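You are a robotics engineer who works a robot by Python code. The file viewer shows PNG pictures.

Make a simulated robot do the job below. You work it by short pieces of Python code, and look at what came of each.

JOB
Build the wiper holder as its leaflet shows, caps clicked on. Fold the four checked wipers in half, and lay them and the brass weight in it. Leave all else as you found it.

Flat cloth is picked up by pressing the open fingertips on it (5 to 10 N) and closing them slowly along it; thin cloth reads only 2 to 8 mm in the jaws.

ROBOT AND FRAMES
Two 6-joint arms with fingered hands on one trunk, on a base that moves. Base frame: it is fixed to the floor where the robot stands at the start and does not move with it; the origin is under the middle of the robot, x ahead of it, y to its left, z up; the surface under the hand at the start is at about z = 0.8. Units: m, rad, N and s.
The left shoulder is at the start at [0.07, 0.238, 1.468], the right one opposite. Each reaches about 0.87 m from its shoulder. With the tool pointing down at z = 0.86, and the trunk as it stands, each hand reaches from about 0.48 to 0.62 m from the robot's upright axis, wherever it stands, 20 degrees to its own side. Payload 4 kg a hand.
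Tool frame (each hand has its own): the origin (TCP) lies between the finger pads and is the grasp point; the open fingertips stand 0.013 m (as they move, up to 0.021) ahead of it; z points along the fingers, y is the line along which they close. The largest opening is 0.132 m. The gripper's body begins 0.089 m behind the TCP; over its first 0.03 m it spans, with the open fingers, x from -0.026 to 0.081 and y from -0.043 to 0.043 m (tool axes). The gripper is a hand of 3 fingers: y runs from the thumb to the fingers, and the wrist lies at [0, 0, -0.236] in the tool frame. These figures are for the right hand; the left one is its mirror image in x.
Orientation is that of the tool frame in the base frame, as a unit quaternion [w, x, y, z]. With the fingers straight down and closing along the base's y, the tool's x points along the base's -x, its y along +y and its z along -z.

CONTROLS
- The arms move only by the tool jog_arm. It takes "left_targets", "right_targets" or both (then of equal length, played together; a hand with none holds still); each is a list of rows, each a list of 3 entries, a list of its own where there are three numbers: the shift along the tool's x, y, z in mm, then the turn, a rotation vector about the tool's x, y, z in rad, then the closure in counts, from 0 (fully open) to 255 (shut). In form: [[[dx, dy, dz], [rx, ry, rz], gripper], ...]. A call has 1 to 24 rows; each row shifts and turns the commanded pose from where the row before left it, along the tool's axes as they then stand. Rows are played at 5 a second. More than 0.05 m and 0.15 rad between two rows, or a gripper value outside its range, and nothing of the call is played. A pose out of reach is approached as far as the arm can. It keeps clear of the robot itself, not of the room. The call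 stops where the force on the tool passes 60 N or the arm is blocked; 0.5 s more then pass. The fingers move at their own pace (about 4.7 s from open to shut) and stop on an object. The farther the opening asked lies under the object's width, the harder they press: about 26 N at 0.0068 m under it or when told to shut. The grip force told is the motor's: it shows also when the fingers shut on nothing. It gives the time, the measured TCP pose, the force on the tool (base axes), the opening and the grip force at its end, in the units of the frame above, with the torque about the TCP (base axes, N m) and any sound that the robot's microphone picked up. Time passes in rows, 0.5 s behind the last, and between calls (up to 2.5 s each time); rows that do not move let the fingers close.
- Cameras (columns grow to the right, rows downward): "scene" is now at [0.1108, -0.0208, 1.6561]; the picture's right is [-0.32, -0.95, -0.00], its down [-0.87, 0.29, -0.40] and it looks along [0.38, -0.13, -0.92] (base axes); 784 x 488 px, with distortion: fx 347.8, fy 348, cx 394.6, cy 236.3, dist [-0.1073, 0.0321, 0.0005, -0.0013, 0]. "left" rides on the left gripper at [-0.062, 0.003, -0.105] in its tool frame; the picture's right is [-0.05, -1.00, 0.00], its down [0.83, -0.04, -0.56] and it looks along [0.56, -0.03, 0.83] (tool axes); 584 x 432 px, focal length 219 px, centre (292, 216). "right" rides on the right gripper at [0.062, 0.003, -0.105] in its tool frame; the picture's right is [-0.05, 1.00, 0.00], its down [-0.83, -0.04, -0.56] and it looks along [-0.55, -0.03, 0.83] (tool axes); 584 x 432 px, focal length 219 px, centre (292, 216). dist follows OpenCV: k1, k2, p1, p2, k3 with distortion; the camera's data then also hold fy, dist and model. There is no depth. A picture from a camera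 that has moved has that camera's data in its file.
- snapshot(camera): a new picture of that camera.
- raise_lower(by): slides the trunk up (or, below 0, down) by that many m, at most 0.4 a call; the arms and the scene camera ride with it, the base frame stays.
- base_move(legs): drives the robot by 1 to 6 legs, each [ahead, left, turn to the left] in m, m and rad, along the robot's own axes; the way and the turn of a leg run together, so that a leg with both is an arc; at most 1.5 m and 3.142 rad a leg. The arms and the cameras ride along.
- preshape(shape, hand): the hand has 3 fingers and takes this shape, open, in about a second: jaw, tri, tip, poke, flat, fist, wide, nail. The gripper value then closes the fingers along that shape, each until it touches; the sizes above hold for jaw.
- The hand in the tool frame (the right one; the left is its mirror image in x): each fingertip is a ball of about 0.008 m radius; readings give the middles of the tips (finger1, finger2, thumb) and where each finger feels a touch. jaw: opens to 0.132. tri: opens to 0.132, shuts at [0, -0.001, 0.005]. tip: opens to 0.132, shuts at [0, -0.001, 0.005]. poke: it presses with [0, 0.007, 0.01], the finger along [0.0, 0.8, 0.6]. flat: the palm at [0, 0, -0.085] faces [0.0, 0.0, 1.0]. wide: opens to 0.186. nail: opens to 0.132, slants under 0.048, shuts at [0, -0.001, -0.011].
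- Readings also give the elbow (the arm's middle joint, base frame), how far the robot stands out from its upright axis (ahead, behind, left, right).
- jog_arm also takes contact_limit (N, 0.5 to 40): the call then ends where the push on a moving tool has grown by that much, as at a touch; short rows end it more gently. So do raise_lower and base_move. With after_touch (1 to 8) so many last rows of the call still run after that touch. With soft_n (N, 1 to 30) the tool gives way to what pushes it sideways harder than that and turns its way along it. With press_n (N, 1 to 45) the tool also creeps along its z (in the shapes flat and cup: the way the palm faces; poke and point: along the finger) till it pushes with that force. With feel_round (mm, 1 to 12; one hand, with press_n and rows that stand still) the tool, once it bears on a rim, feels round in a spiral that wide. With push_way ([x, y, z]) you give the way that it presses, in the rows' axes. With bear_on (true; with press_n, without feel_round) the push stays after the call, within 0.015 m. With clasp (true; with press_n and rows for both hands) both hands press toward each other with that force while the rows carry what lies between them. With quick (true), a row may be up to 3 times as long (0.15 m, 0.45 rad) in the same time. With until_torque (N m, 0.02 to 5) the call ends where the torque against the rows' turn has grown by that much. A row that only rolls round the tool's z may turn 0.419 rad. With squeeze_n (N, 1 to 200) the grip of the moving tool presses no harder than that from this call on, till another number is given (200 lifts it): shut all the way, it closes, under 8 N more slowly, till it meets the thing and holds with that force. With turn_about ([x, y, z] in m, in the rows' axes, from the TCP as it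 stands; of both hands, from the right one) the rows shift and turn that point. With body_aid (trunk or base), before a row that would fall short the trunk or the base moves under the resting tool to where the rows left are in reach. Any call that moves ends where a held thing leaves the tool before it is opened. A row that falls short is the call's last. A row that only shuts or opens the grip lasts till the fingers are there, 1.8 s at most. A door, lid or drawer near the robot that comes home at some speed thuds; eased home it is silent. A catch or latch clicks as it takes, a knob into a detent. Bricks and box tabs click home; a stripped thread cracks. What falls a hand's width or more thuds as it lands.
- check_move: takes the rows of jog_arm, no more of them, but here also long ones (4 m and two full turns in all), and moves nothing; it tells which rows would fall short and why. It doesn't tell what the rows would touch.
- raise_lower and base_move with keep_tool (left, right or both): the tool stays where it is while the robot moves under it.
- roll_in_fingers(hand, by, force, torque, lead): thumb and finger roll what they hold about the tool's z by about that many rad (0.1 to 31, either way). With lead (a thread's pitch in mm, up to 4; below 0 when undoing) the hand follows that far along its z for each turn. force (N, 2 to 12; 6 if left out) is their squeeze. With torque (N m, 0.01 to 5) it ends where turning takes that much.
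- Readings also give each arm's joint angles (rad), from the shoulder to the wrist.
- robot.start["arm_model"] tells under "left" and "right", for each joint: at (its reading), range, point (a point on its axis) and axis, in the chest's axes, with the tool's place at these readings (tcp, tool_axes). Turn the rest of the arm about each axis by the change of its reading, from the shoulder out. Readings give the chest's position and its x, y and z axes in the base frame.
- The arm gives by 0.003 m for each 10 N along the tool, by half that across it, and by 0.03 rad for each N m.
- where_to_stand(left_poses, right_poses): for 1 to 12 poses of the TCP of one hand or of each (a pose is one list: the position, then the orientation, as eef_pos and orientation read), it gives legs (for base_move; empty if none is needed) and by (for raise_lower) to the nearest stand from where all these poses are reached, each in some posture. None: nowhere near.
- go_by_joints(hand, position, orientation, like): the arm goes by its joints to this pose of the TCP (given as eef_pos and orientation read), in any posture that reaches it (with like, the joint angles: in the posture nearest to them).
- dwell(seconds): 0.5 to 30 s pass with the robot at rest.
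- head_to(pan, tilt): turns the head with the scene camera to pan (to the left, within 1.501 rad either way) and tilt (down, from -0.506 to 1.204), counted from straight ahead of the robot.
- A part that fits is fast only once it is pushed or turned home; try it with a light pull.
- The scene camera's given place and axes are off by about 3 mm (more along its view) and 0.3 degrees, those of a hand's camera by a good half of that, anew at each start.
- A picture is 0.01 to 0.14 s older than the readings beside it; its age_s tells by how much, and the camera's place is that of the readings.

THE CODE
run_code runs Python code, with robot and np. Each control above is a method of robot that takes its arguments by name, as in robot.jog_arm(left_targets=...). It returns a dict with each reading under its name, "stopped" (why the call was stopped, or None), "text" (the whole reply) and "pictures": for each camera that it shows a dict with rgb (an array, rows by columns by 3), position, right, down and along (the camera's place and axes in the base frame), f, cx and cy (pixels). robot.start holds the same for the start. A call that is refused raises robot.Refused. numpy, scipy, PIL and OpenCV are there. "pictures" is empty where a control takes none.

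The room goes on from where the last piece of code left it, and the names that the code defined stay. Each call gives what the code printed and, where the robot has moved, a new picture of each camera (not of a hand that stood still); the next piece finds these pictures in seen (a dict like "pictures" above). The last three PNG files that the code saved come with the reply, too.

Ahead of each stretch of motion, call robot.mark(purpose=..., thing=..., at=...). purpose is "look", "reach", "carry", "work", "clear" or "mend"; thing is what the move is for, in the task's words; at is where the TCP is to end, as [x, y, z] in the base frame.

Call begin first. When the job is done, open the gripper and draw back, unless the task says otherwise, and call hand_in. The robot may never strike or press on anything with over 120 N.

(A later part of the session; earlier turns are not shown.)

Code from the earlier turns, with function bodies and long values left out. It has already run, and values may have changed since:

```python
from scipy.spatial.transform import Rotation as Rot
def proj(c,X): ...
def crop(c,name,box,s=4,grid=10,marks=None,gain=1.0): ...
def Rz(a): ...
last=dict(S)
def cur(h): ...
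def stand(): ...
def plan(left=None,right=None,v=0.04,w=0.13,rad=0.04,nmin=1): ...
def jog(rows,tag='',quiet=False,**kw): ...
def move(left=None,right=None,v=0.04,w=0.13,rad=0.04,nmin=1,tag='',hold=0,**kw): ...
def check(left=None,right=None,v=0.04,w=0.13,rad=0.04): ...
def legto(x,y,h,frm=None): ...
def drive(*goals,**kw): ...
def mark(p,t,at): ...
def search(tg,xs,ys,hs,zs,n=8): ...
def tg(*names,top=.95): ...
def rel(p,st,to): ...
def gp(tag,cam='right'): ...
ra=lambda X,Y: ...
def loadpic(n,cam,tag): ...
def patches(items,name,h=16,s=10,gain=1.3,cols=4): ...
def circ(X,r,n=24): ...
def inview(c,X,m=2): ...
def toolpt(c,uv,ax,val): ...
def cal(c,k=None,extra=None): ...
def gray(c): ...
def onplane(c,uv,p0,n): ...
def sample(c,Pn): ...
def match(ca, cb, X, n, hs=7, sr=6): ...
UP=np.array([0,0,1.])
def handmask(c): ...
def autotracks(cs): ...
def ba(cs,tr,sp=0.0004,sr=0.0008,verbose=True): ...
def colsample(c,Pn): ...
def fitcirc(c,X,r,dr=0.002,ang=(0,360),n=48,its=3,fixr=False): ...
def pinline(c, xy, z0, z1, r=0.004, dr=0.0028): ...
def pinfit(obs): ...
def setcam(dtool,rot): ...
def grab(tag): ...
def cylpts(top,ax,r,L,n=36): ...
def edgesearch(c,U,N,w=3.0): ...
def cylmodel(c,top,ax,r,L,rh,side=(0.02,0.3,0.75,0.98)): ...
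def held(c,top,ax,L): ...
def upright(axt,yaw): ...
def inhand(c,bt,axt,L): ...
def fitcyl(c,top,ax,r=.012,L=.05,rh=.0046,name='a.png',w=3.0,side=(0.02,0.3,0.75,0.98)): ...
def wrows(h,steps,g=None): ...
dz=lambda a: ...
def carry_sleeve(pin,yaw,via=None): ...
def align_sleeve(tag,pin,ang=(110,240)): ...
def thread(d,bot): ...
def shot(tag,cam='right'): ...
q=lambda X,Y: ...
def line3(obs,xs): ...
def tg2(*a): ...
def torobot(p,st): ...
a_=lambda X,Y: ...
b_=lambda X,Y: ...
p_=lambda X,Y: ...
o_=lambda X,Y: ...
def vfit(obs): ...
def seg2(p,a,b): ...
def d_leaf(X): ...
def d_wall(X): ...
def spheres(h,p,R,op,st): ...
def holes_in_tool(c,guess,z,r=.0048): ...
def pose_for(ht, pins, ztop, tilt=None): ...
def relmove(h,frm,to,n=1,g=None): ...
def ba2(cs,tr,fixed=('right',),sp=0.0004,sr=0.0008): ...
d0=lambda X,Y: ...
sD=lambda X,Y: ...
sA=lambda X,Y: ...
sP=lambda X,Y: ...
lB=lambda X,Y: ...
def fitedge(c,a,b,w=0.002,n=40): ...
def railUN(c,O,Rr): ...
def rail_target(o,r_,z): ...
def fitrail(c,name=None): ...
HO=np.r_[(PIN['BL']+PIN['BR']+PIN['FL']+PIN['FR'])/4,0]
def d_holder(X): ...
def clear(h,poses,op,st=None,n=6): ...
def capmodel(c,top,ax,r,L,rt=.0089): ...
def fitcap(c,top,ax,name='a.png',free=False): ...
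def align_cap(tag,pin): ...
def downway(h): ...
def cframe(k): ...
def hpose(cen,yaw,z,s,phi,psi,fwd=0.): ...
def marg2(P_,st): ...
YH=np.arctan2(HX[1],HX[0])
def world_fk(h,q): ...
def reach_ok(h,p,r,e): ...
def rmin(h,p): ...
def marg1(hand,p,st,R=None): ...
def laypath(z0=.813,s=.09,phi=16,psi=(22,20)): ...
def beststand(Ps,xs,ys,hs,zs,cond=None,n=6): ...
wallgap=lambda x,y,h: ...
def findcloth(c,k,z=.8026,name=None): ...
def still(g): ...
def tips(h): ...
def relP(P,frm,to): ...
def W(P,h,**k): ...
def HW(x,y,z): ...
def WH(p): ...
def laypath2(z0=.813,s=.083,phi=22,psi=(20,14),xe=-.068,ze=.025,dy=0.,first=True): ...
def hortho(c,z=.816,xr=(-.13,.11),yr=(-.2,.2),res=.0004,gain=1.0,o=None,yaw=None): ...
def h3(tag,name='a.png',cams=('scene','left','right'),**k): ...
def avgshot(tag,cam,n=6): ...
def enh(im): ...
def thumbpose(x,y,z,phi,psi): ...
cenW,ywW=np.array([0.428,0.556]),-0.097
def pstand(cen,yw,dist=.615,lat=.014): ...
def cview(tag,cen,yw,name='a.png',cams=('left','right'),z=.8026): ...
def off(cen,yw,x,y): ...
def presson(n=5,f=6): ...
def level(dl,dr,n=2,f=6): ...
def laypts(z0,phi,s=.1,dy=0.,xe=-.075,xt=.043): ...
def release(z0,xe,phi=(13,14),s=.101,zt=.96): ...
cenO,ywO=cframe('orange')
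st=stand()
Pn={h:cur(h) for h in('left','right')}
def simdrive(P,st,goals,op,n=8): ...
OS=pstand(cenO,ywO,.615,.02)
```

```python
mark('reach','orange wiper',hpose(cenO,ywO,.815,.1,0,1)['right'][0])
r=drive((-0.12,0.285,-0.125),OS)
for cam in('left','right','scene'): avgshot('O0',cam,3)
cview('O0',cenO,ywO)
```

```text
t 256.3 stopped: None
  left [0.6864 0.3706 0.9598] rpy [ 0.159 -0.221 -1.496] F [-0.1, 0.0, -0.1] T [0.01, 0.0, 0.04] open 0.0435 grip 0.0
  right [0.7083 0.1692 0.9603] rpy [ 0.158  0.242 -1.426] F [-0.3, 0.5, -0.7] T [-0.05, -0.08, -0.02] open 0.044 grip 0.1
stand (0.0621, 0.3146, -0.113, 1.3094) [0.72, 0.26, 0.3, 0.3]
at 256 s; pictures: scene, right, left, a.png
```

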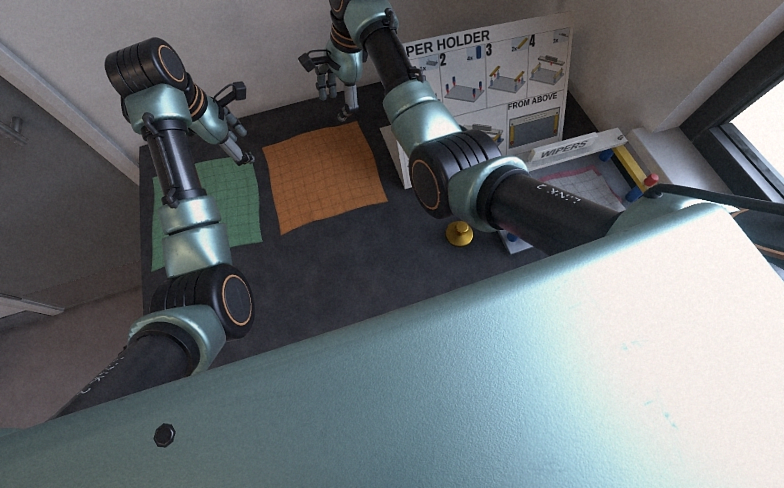

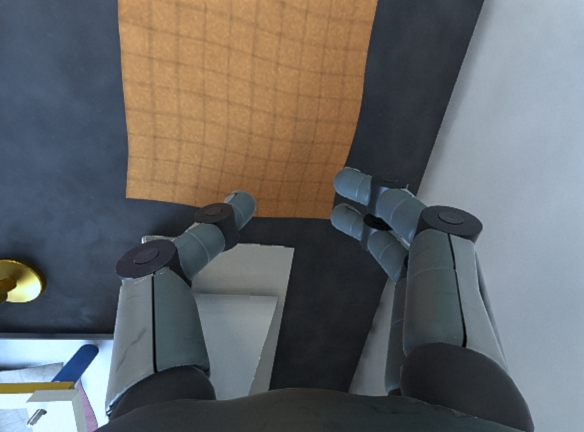

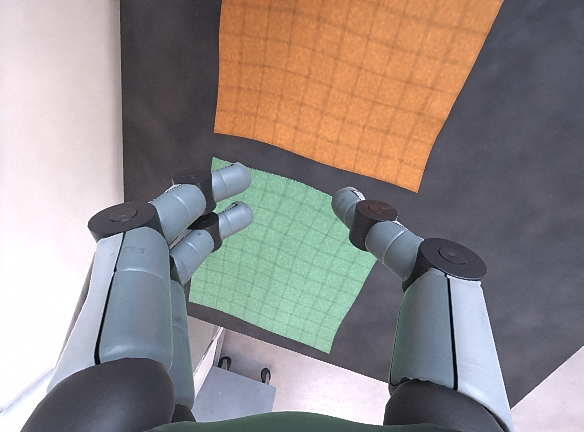

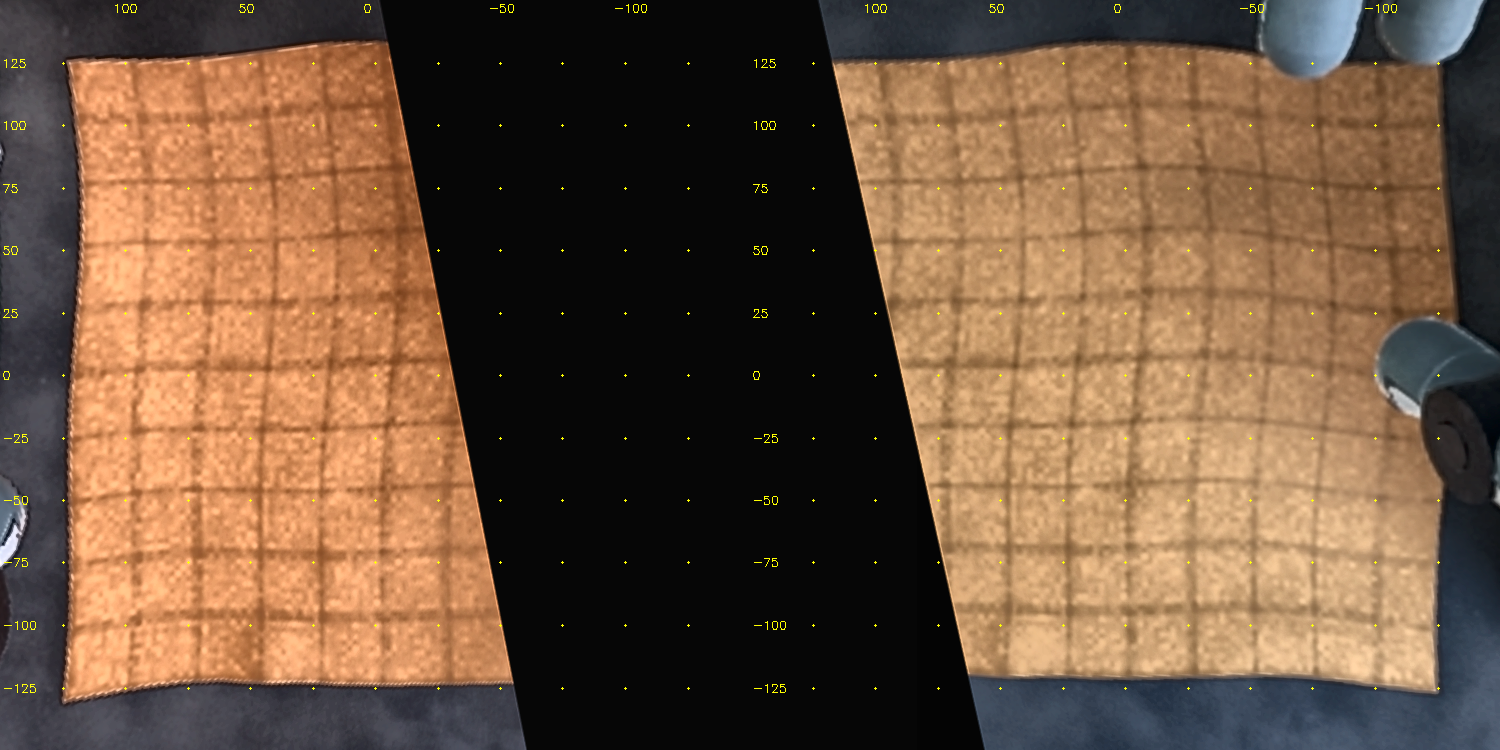

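```python
def pinchpose(cen0,yw0,z,xl,xr,phi,psi,s=.1,y0=-.004):
    yw_=yw0+np.arctan2(xr-xl,2*s); c_=off(cen0,yw0,(xl+xr)/2,y0)
    return {h:hpose(c_,yw_,z,s,phi,ps)[h] for h,ps in zip(('left','right'),psi)}
st=stand()
yw=ywO
Pa=pinchpose(cenO,ywO,.86,.001,.008,(3,2),(2,2)); Pb=pinchpose(cenO,ywO,.822,.001,.008,(2,1),(.55,.5))
print(marg2(Pa,st),marg2(Pb,st),marg2(pinchpose(cenO,ywO,.813,.001,.008,(2,1),(.55,.5)),st))
wl=[W(Pa,'left',v=.035),W(Pb,'left',v=.018)]; wr=[W(Pa,'right',v=.035),W(Pb,'right',v=.018)]
_,ps=plan(wl,wr,rad=.03); clear('right',ps['right'],.044,st); check(wl,wr,rad=.03)
c=gp('O0','scene'); print(proj(c,[0.70,0.068,1.066]), proj(c,[0.55,0.084,.802]))
crop(c,'a.png',(300,0,520,200),s=5,gain=1.5,marks=[proj(c,[0.70,0.068,1.066]), proj(c,[0.55,0.084,.802]),proj(c,[0.65,0.073,.978])])
```

```text
[0.057, 0.048] [0.075, 0.053] [0.063, 0.041]
[(0.0201, ('leaf', 'wrist'), 6), (0.0319, ('leaf', 'palm'), 4), (0.0385, ('leaf', 'fore'), 6), (0.0417, ('leaf', 'pip'), 4), (0.0433, ('leaf', 'prox'), 3), (0.0461, ('leaf', 'mid'), 3)]
7 rows: every row is in reach
left fingertips at the last pose, as now bent (base frame): [[0.715, 0.323, 0.818], [0.716, 0.347, 0.817], [0.655, 0.339, 0.818]]
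right fingertips at the last pose, as now bent (base frame): [[0.703, 0.148, 0.817], [0.701, 0.124, 0.817], [0.642, 0.14, 0.818]]
[378.9431  49.2407] [403.2632 189.3448]
at 256 s; pictures: scene, a.png
```

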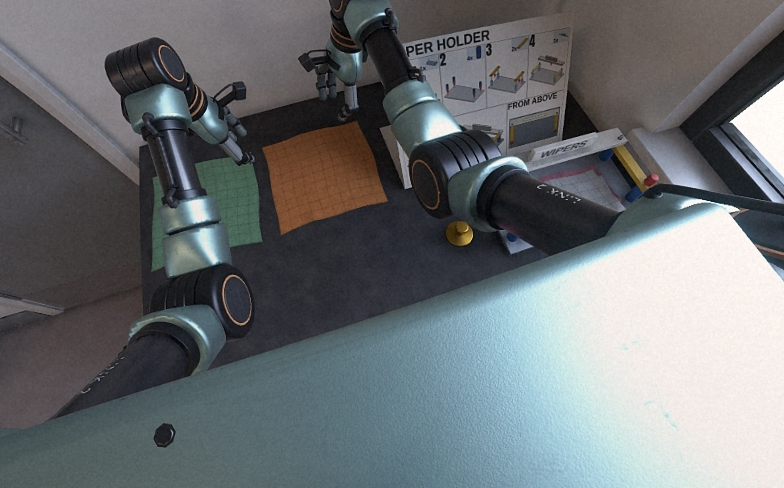

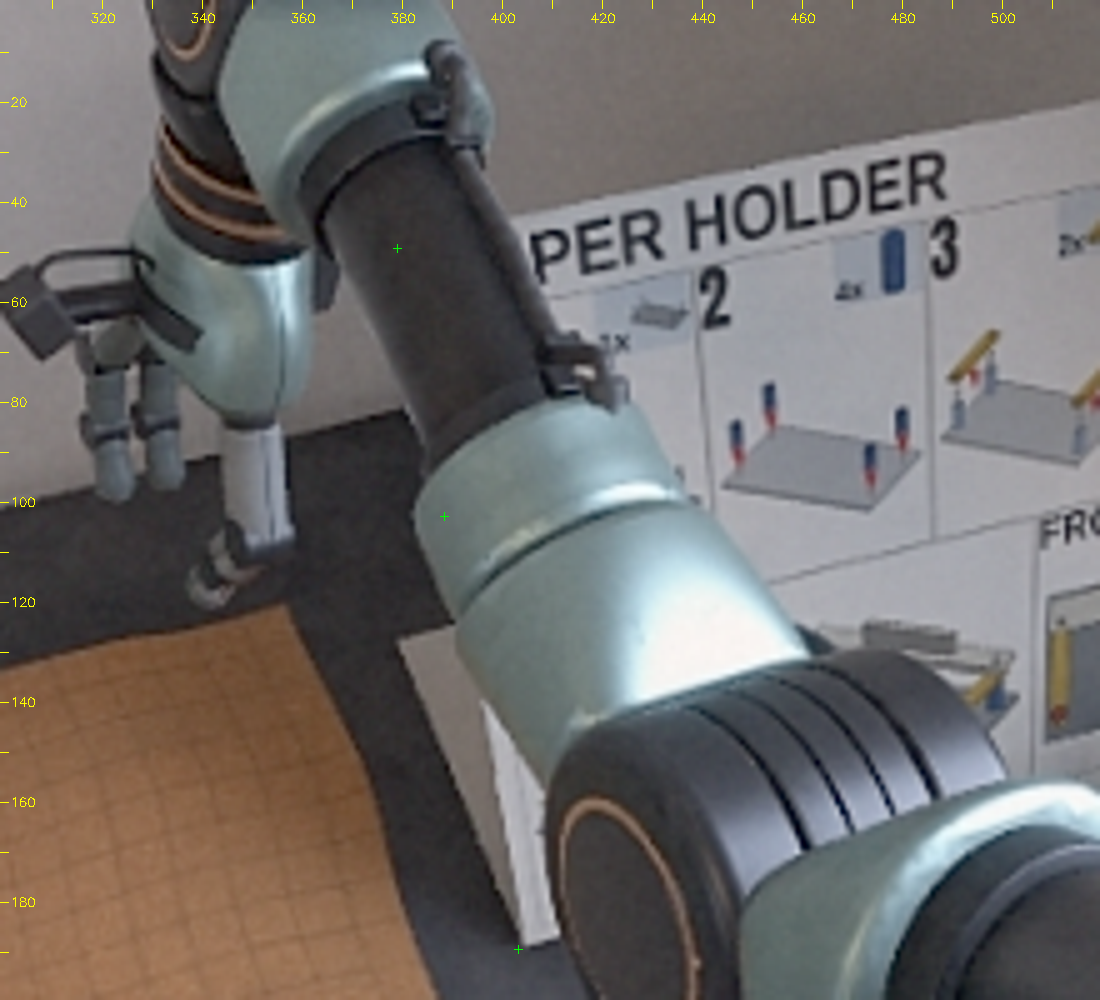

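```python
c=gp('W2','scene'); p,R=gp('W2','right')['tcp']; w=p+R@[0,0,-.236]; l=np.array([-np.sin(ywW),np.cos(ywW),0]); d=np.array([np.cos(ywW),np.sin(ywW),0])
ms=[proj(c,w+l*a+d*.04*np.cos(t)+np.array([0,0,.04*np.sin(t)])) for a in(-.05,.05) for t in np.linspace(0,2*np.pi,13)]+[proj(c,w)]
crop(c,'a.png',(310,35,430,180),s=7,gain=1.6,marks=ms)
```

```text
at 256 s; pictures: a.png
```

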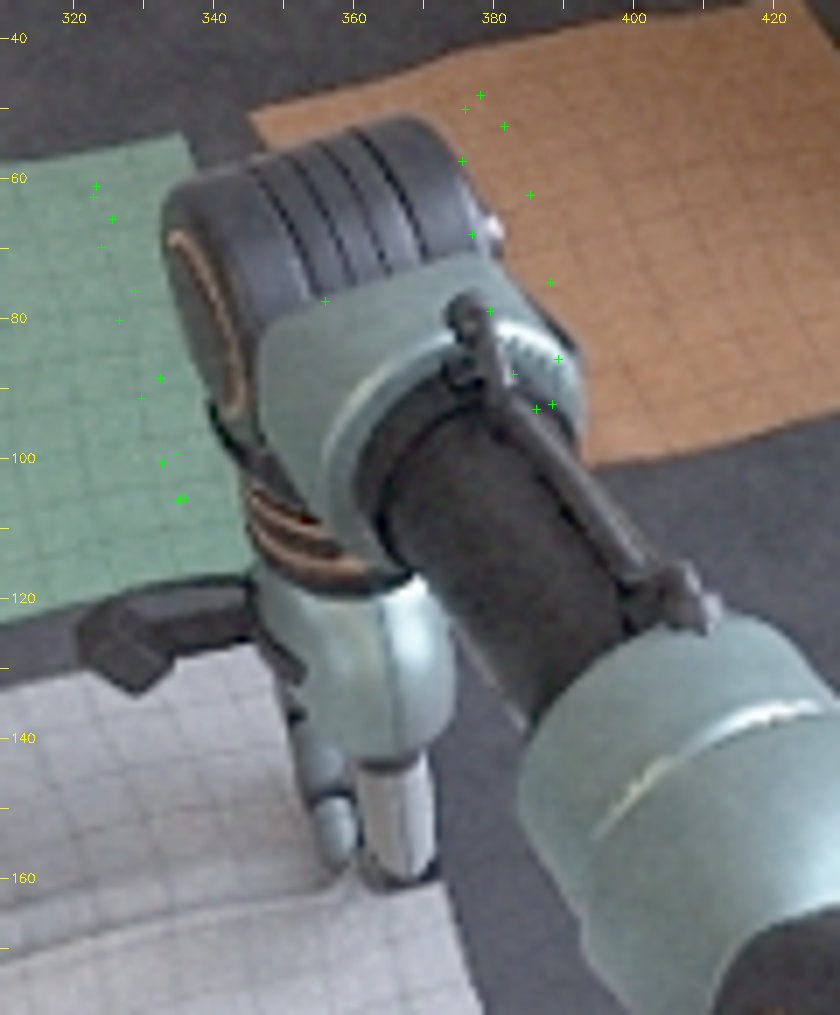

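```python
mark('reach','orange wiper',Pb['right'][0])
r=move(wl,wr,rad=.03)
def tq():
    d=np.array([np.cos(yw),np.sin(yw),0]); l=np.cross(UP,d)
    return {h:(np.array(last[h+'_wrist_force']),np.array(last[h+'_wrist_torque'])@l) for h in('left','right')}
if not r['stopped']:
    t0=tq(); r=presson(); t1=tq()
    for h in t0: print(h,'lever',round(-(t1[h][1]-t0[h][1])/(t1[h][0][2]-t0[h][0][2]),4))
    for cam in('left','right'): shot('O1',cam)
```

```text
t 258.1 stopped: None
  left [0.6855 0.3369 0.8222] rpy [ 0.013 -0.036 -1.638] F [0.3, -0.1, -0.3] T [0.02, 0.04, 0.01] open 0.0435 grip 0.1
  right [0.6725 0.138  0.8216] rpy [ 0.008  0.017 -1.637] F [-0.1, 0.2, -0.5] T [-0.04, -0.02, 0.02] open 0.044 grip 0.1
  | left joints allow a turn about the tool's z of: [3.142, -2.793]
  | right joints allow a turn about the tool's z of: [2.793, -2.967]
t 259.3 stopped: None
  left [0.6855 0.3369 0.8143] rpy [ 0.014 -0.038 -1.638] F [0.1, 0.0, 6.7] T [0.09, 0.06, 0.04] open 0.0442 grip 0.0
  right [0.6727 0.1381 0.8154] rpy [ 0.011  0.017 -1.637] F [-0.6, 0.5, 6.3] T [-0.1, 0.09, 0.01] open 0.0445 grip 0.0
  | left joints allow a turn about the tool's z of: [3.142, -2.793]
  | right joints allow a turn about the tool's z of: [2.793, -3.142]
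left lever -0.0038
right lever -0.0152
at 259 s; pictures: scene, right, left
```

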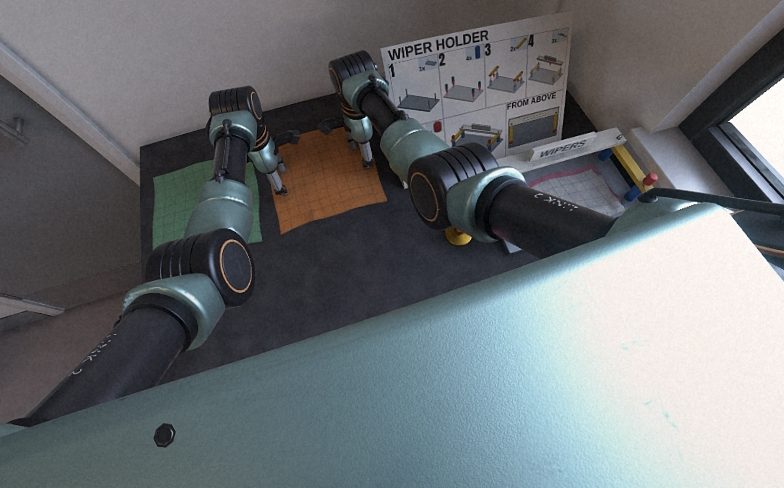

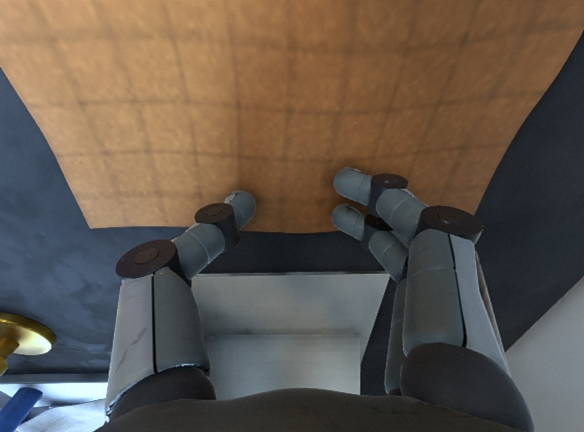

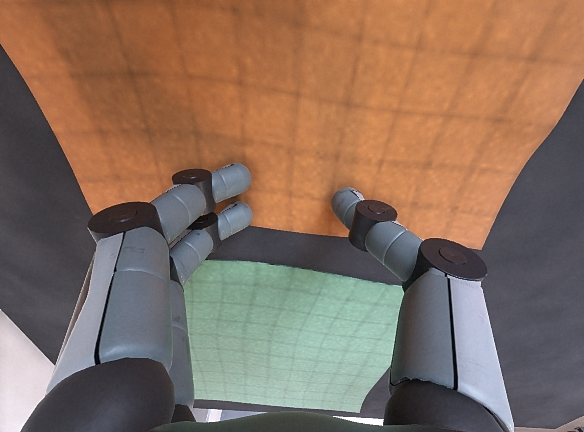

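```python
def shutboth(al,ar,n=5):
    rows={}
    for h,a in(('left',al),('right',ar)):
        p,R=cur(h); l=np.array([-np.sin(yw),np.cos(yw),0]); rv=R.T@(-l*np.radians(a))
        rows[h]=[[[0,0,0],[float(x) for x in rv],170]]+[still(255)]*n
    r=jog(rows,press_n=6,squeeze_n=16)
    print([l for l in r['text'].split('\n') if 'touch' in l or 'fingertips' in l or 'mean' in l]); return r
mark('work','orange wiper',cur('right')[0])
r=shutboth(-.05,-.25)
for cam in('left','right','scene'): shot('O2',cam)
cview('O2',cenO,ywO)
```

```text
t 262.7 stopped: stopped in row 4 (right hand): the held thing left the tool; the commanded pose is now the measured one
  left [0.686  0.3371 0.8125] rpy [ 0.014 -0.038 -1.639] F [-0.2, 0.0, -0.1] T [-0.01, -0.04, 0.02] open 0.0097 grip 16.1
  right [0.6739 0.1381 0.8153] rpy [ 0.011  0.017 -1.637] F [-0.6, 0.5, 3.8] T [-0.09, 0.01, 0.01] open 0.0067 grip 0.0
  | left joints allow a turn about the tool's z of: [3.142, -2.793]
  | right joints allow a turn about the tool's z of: [2.793, -3.142]
  | stopped in row 4 (right hand): the held thing left the tool; the commanded pose is now the measured one
['left_mean force: [1.85, -0.28, 2.56]', 'left_fingertips: [[-0.0117, -0.0056, 0.0022], [0.0117, 0.0037, 0.0009], [-0.0001, -0.0116, -0.0003]]', 'right_mean force: [1.36, 0.32, 2.31]', 'right_fingertips: [[0.0114, -0.0016, 0.0061], [-0.0124, 0.0112, 0.0052], [-0.0001, -0.0179, 0.0042]]']
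at 263 s; pictures: scene, right, left, a.png
```

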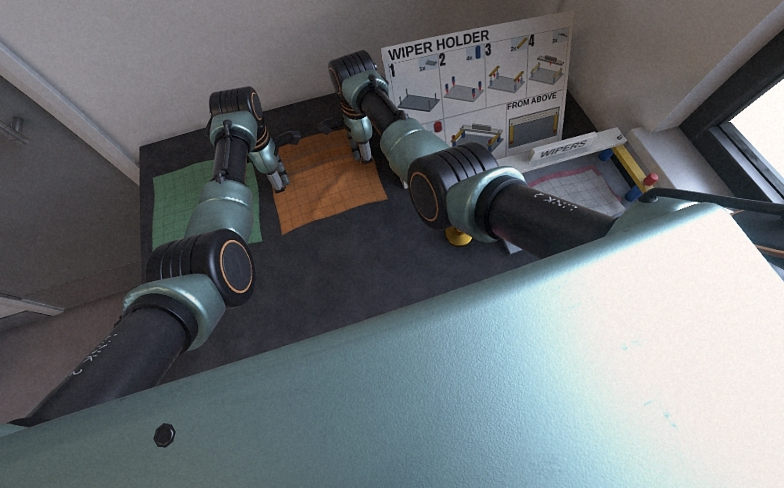

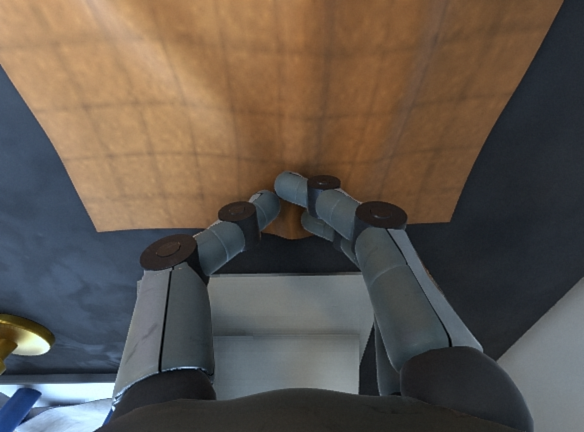

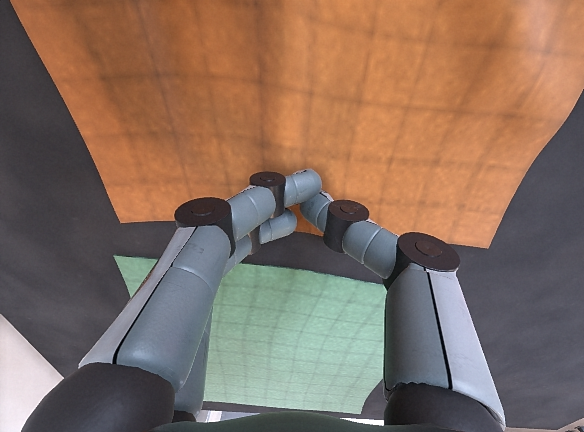

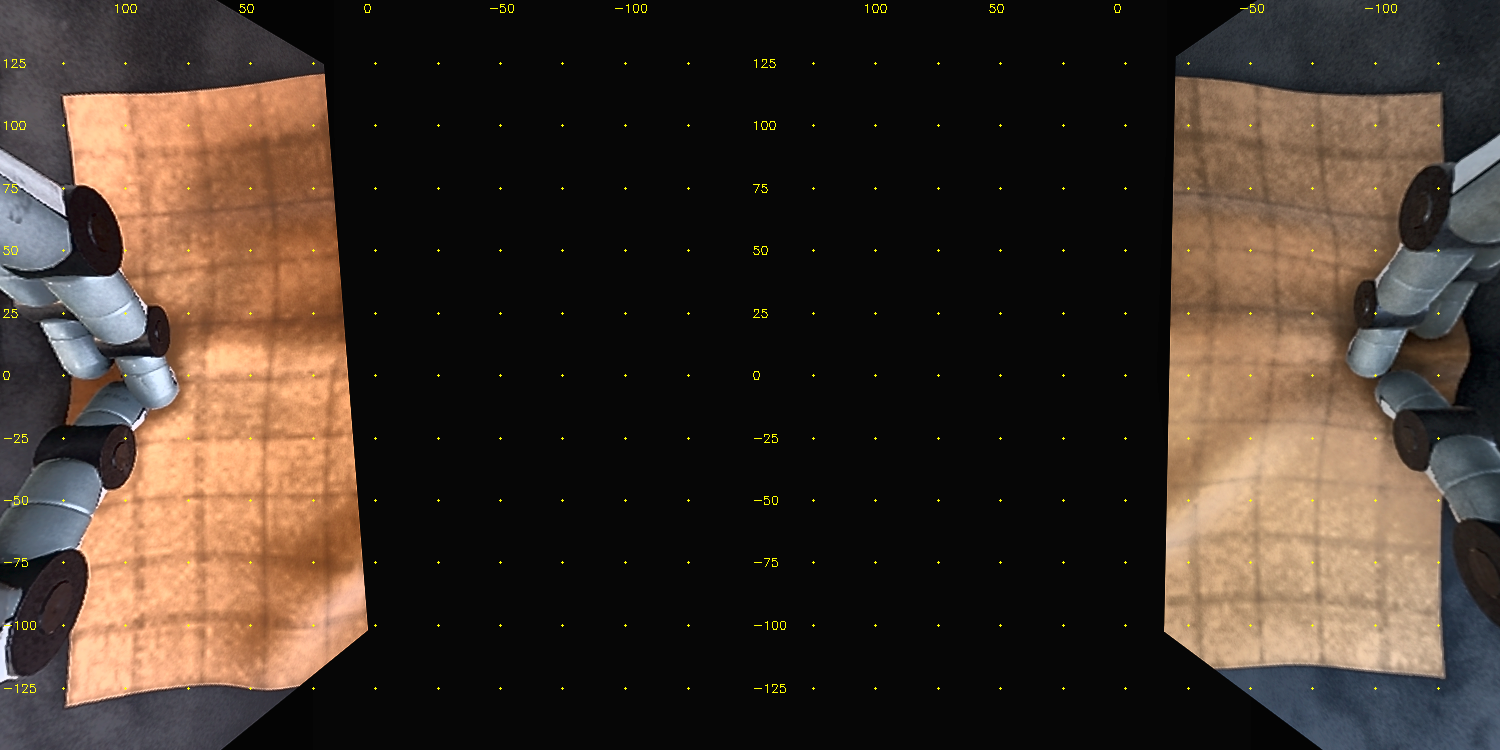

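```python
Pb=pinchpose(cenO,ywO,.823,.001,.008,(2,1),(.3,.1))
mark('mend','orange wiper',Pb['right'][0])
rows={h:relmove(h,cur(h),Pb[h],2,g=170)+[still(170)] for h in('left','right')}
r=jog(rows)
for cam in('left','right','scene'): shot('O3',cam)
cview('O3',cenO,ywO)
```

```text
t 263.8 stopped: None
  left [0.6864 0.337  0.8223] rpy [ 0.007 -0.034 -1.637] F [-0.1, 0.0, -0.4] T [0.0, -0.02, 0.01] open 0.044 grip 0.0
  right [0.6732 0.1385 0.8207] rpy [ 0.007  0.016 -1.637] F [0.0, 0.6, -0.7] T [-0.1, -0.01, 0.0] open 0.0445 grip 0.2
  | left joints allow a turn about the tool's z of: [3.142, -2.793]
  | right joints allow a turn about the tool's z of: [2.793, -2.967]
at 264 s; pictures: scene, right, left, a.png
```

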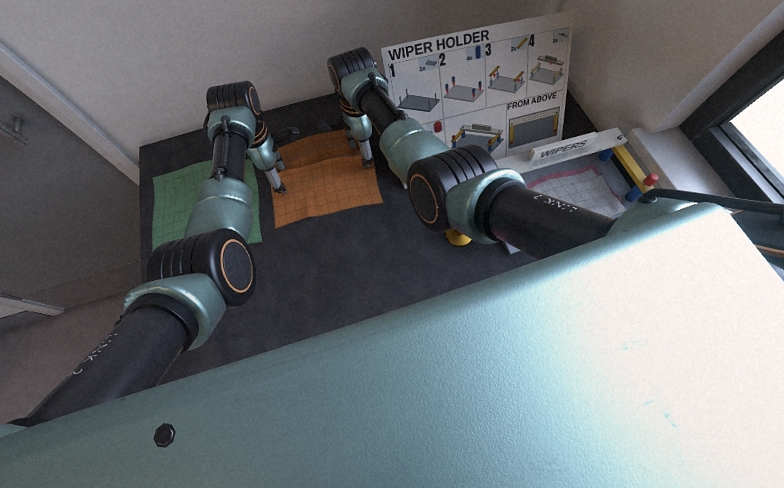

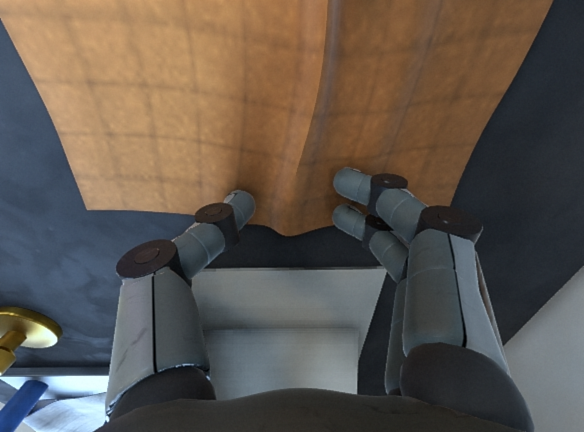

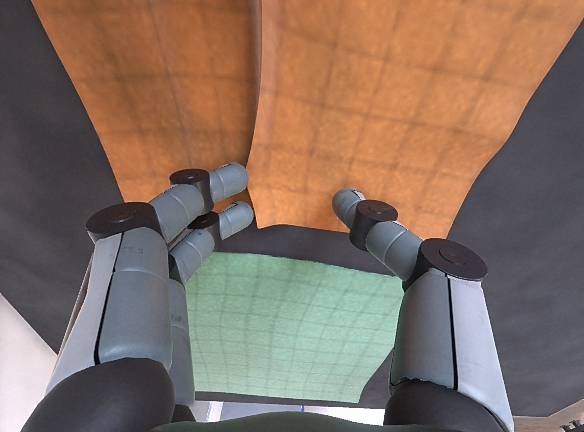

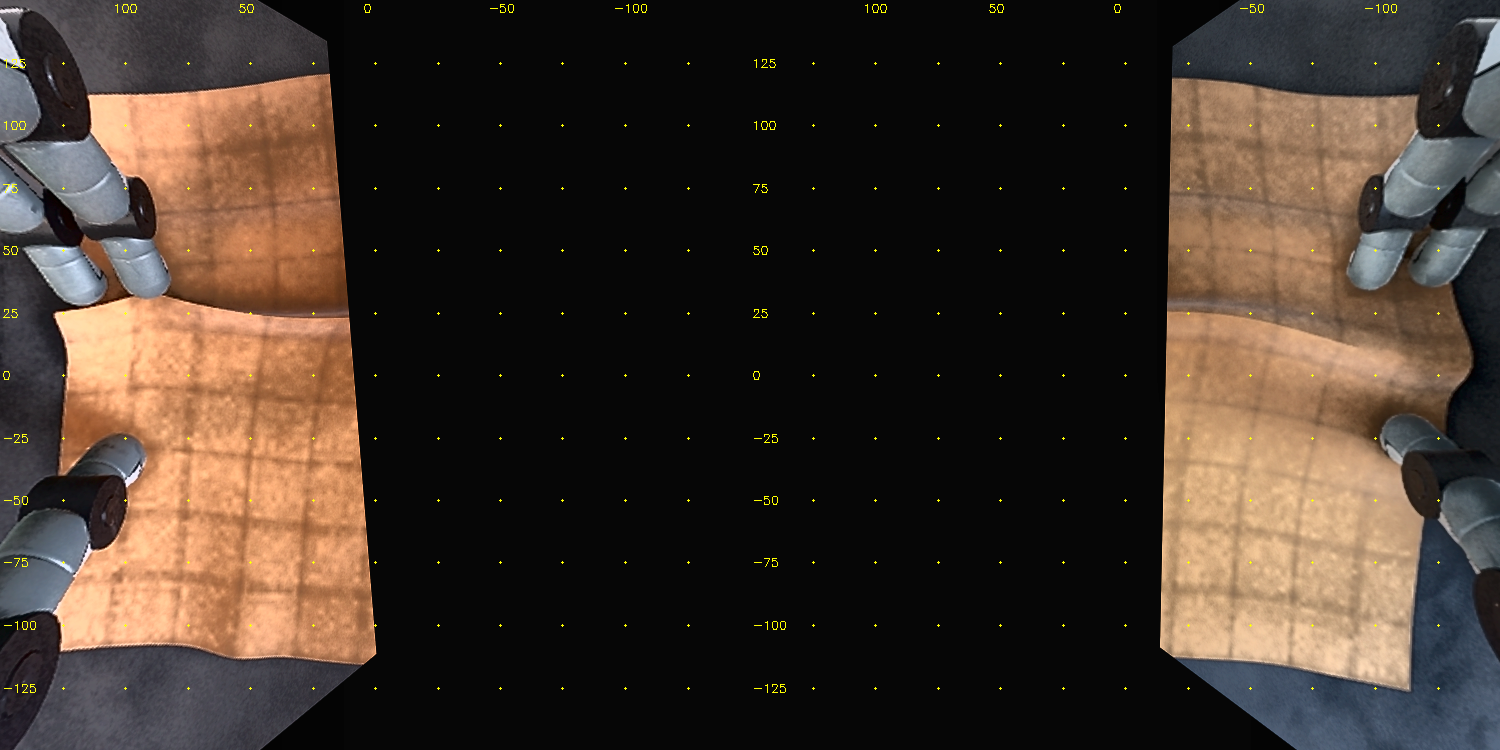

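```python
st=stand()
S0=pinchpose(cenO,ywO,.820,.001,.006,(5,1),(5,4)); S1=pinchpose(cenO,ywO,.818,.001-.026,.006-.014,(5,1),(5,4))
S1={h:(S1[h][0],S0[h][1]) for h in S1}
print(marg2(S0,st),marg2(S1,st)); clear('right',[S0['right'],S1['right']],.044,st,n=3)
check([W(S0,'left'),W(S1,'left')],[W(S0,'right'),W(S1,'right')],v=.01)
```

```text
[0.056, 0.037] [0.004, 0.009]
[(0.025, ('leaf', 'wrist'), 0), (0.0332, ('leaf', 'palm'), 0), (0.0447, ('leaf', 'pip'), 0)]
5 rows: every row is in reach
left fingertips at the last pose, as now bent (base frame): [[0.69, 0.325, 0.817], [0.691, 0.349, 0.814], [0.629, 0.342, 0.811]]
right fingertips at the last pose, as now bent (base frame): [[0.688, 0.149, 0.816], [0.686, 0.125, 0.815], [0.625, 0.142, 0.812]]
at 264 s; pictures: scene
```

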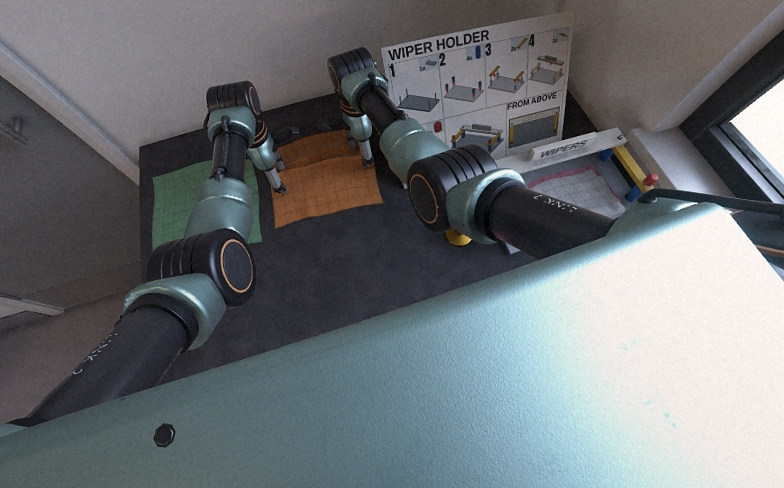

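```python
S0=pinchpose(cenO,ywO,.821,.001,.006,(7,3),(7,6))
print(marg2(S0,st))
d3=np.array([np.cos(ywO),np.sin(ywO),0])
print([round(marg1(h,S0[h][0]-a*d3-[0,0,.003],st,S0[h][1]),3) for h,a in(('left',.026),('right',.014))])
mark('mend','orange wiper',S0['right'][0]-.014*d3)
rows={}
for h,a in(('left',.026),('right',.014)):
    p,R=S0[h]
    rows[h]=relmove(h,cur(h),S0[h],2)+[still(170)]*2+relmove(h,(p,R),(p-a*d3,R),5)
r=jog(rows,press_n=3)
for cam in('left','right','scene'): shot('O4',cam)
cview('O4',cenO,ywO)
```

```text
[0.051, 0.033]
[np.float64(0.0), np.float64(0.008)]
t 266.3 stopped: None
  left [0.6638 0.342  0.8182] rpy [ 0.133 -0.12  -1.651] F [2.0, -0.4, 2.6] T [-0.05, 0.05, 0.02] open 0.0432 grip 0.1
  right [0.6587 0.139  0.8175] rpy [ 0.102  0.056 -1.635] F [2.8, 0.3, 3.4] T [-0.06, 0.08, 0.0] open 0.0435 grip 0.1
  | right_touch: [-, -, [-0.0055, -0.0317, 0.014]]
  | left joints allow a turn about the tool's z of: [3.142, -2.793]
  | right joints allow a turn about the tool's z of: [2.793, -2.967]
  | the left upper arm leant on something, up to 55 N
  | hardest press of base, trunk or arm so far: 54 N
at 267 s; hardest press of base, trunk or arm so far: 54 N; pictures: scene, right, left, a.png
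```

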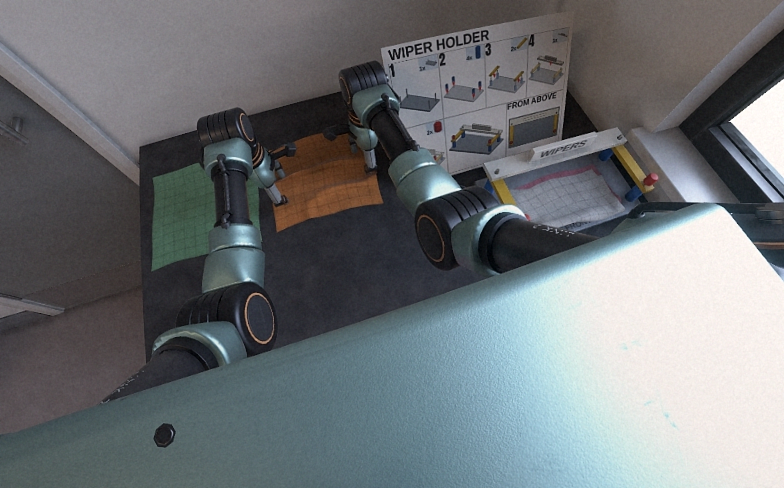

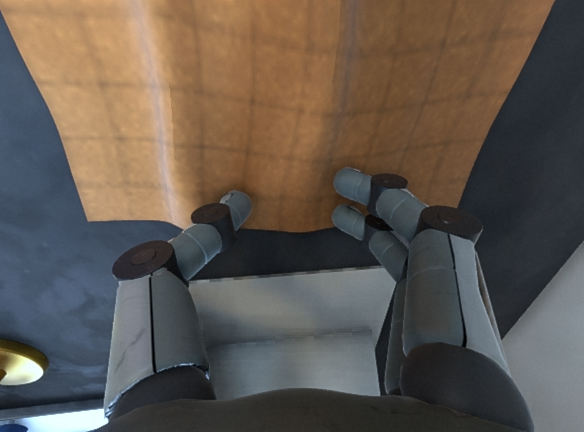

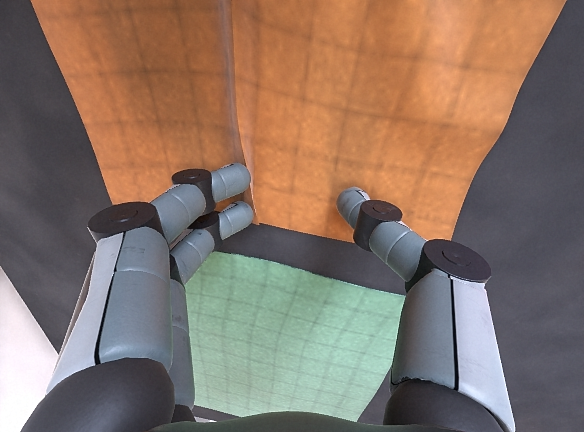

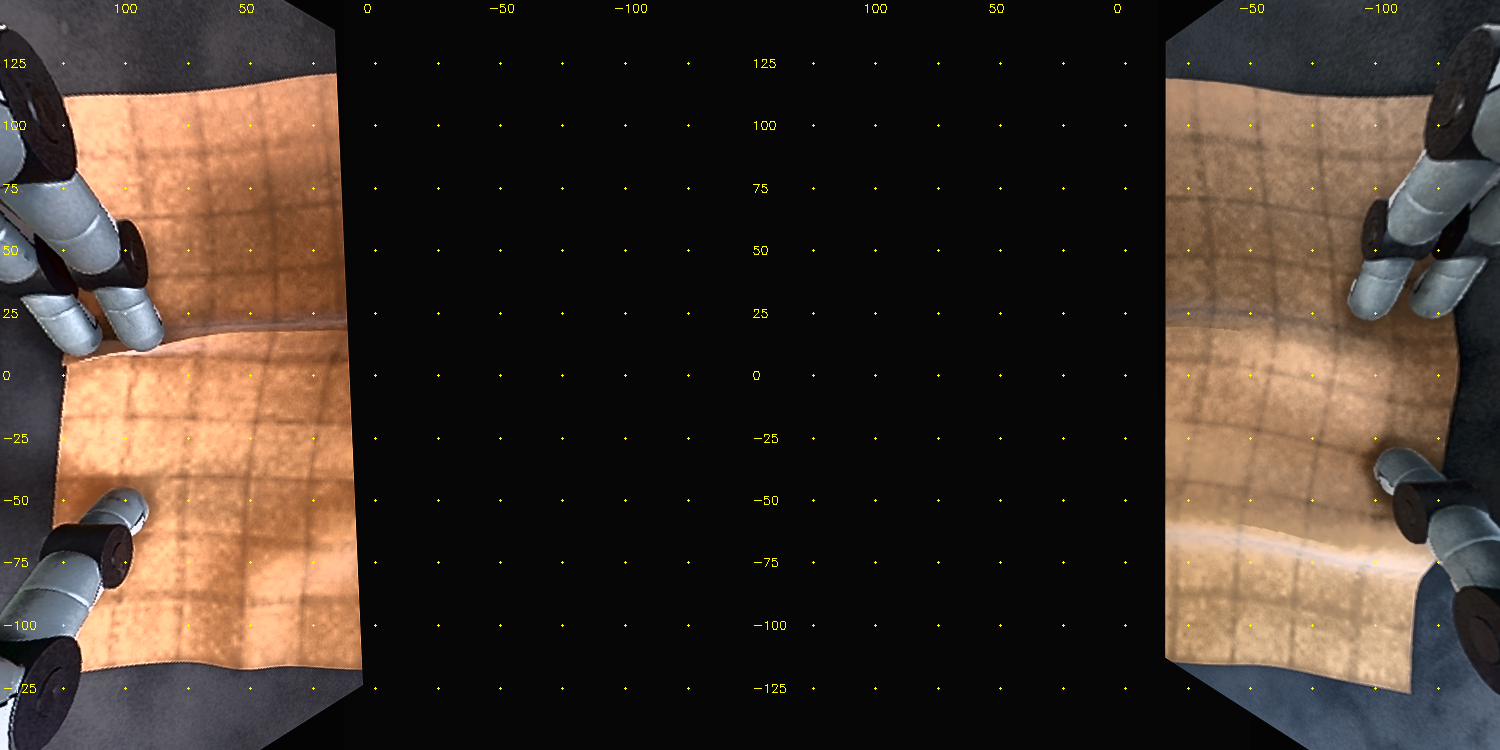

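```python
Pb=pinchpose(cenO,ywO,.823,.001,.003,(2,1),(.3,.0))
Pm_={h:((cur(h)[0]*.7+Pb[h][0]*.3)*[1,1,0]+[0,0,.826],cur(h)[1]@Rot.from_rotvec(.4*Rot.from_matrix(cur(h)[1].T@Pb[h][1]).as_rotvec()).as_matrix()) for h in Pb}
print(marg2(Pm_,st),marg2(Pb,st))
mark('mend','orange wiper',Pb['right'][0])
rows={h:relmove(h,cur(h),Pm_[h],1,g=170)+relmove(h,Pm_[h],Pb[h],3,g=g) for h,g in(('left',188),('right',172))}
r=jog(rows)
for cam in('left','right','scene'): shot('O5',cam)
cview('O5',cenO,ywO)
```

```text
[0.027, 0.028] [0.073, 0.062]
t 268.4 stopped: None
  left [0.6856 0.3379 0.8233] rpy [ 0.007 -0.034 -1.663] F [-0.2, -0.1, -0.1] T [0.01, -0.04, 0.02] open 0.0345 grip 0.0
  right [0.6681 0.1383 0.8232] rpy [-0.001  0.014 -1.657] F [-0.3, 0.4, -0.7] T [-0.05, -0.05, 0.01] open 0.0437 grip 0.0
  | left joints allow a turn about the tool's z of: [3.142, -2.793]
  | right joints allow a turn about the tool's z of: [2.793, -3.142]
  | the left upper arm leant on something, up to 66 N
  | hardest press of base, trunk or arm so far: 66 N
at 268 s; hardest press of base, trunk or arm so far: 66 N; pictures: scene, right, left, a.png
```

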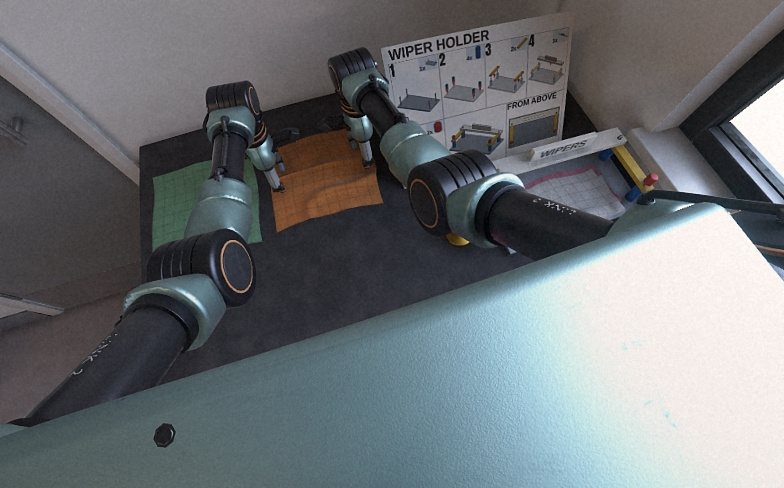

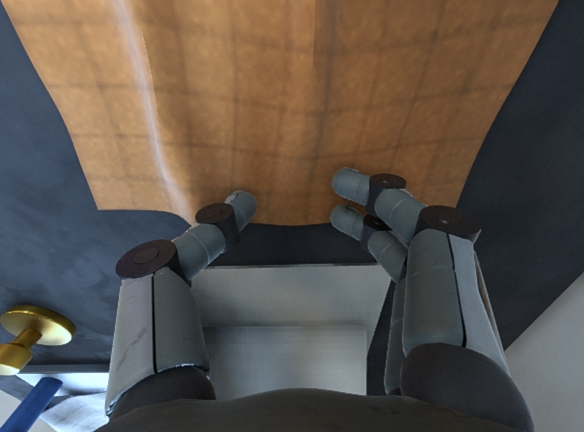

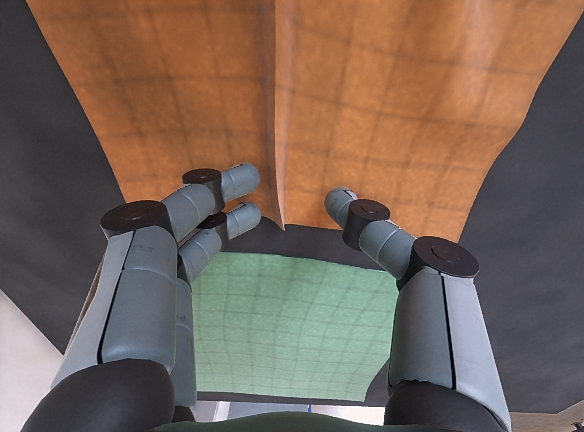

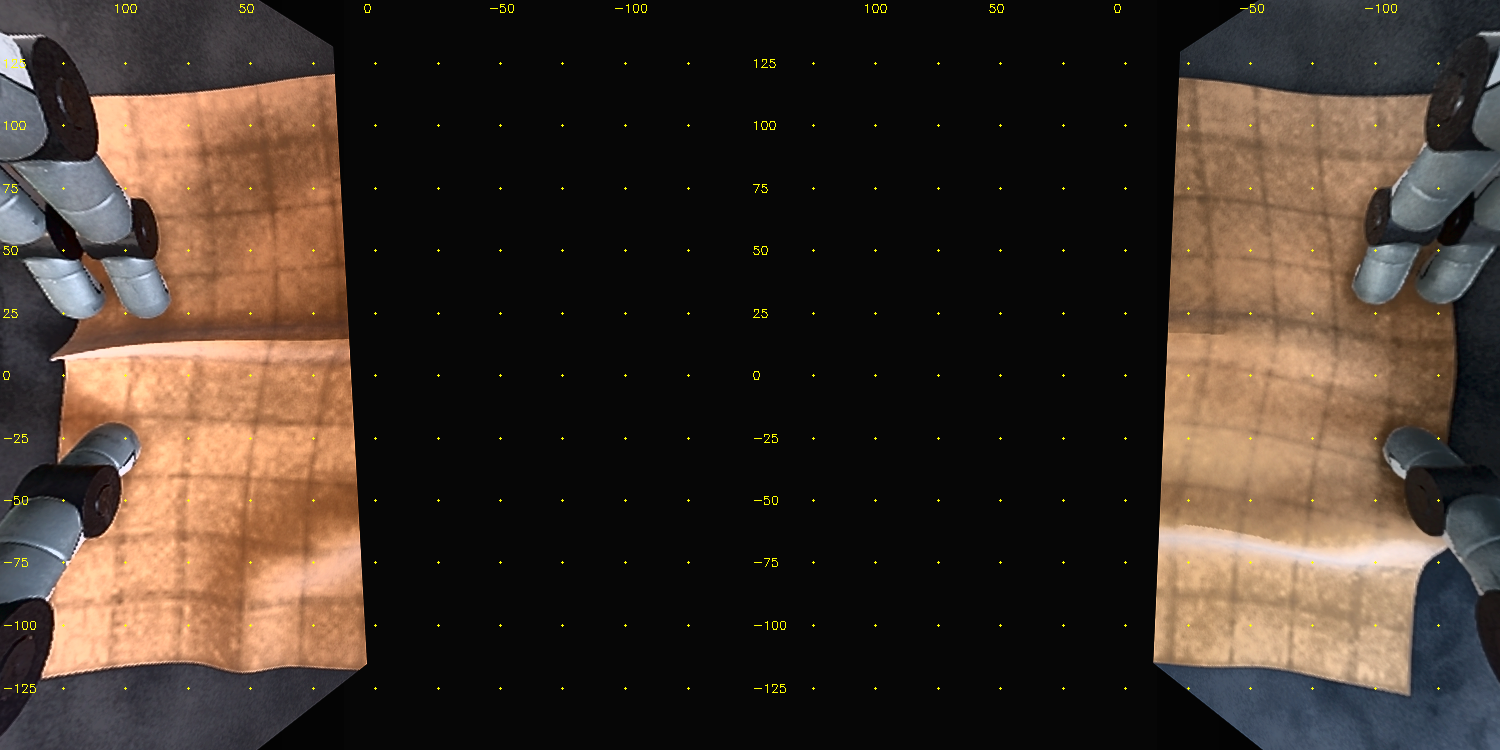

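```python
mark('work','orange wiper',Pb['right'][0]-[0,0,.008])
t0=tq(); r=presson(); t1=tq()
for h in t0: print(h,'lever',round(-(t1[h][1]-t0[h][1])/(t1[h][0][2]-t0[h][0][2]),4))
print([l for l in r['text'].split('\n') if 'touch' in l or 'fingertips' in l or 'joint angles' in l or 'leant' in l])
```

```text
t 269.9 stopped: None
  left [0.6864 0.3377 0.8146] rpy [ 0.009 -0.032 -1.663] F [-0.5, 0.4, 5.8] T [0.06, 0.02, 0.02] open 0.035 grip 0.0
  right [0.6687 0.139  0.815 ] rpy [ 0.008  0.014 -1.657] F [0.0, 1.1, 4.8] T [-0.16, -0.16, 0.02] open 0.044 grip 0.1
  | left joints allow a turn about the tool's z of: [3.142, -2.793]
  | right joints allow a turn about the tool's z of: [2.793, -3.142]
  | hardest press of base, trunk or arm so far: 66 N
left lever -0.011
right lever 0.0219
['left_fingertips: [[-0.0118, 0.0242, 0.0063], [0.0119, 0.0251, 0.0049], [0.0002, -0.0266, 0.0043]]', 'left_joint angles: [0.749, -0.244, 0.0, 0.742, -0.148, -1.489, 0.197]', 'right_fingertips: [[0.0116, 0.0287, 0.0046], [-0.0118, 0.029, 0.0047], [0.0002, -0.0312, 0.0042]]', 'right_joint angles: [0.766, -0.22, 0.0, 0.719, -0.145, -1.489, 0.14]']
at 270 s; hardest press of base, trunk or arm so far: 66 N; pictures: scene, right, left
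```

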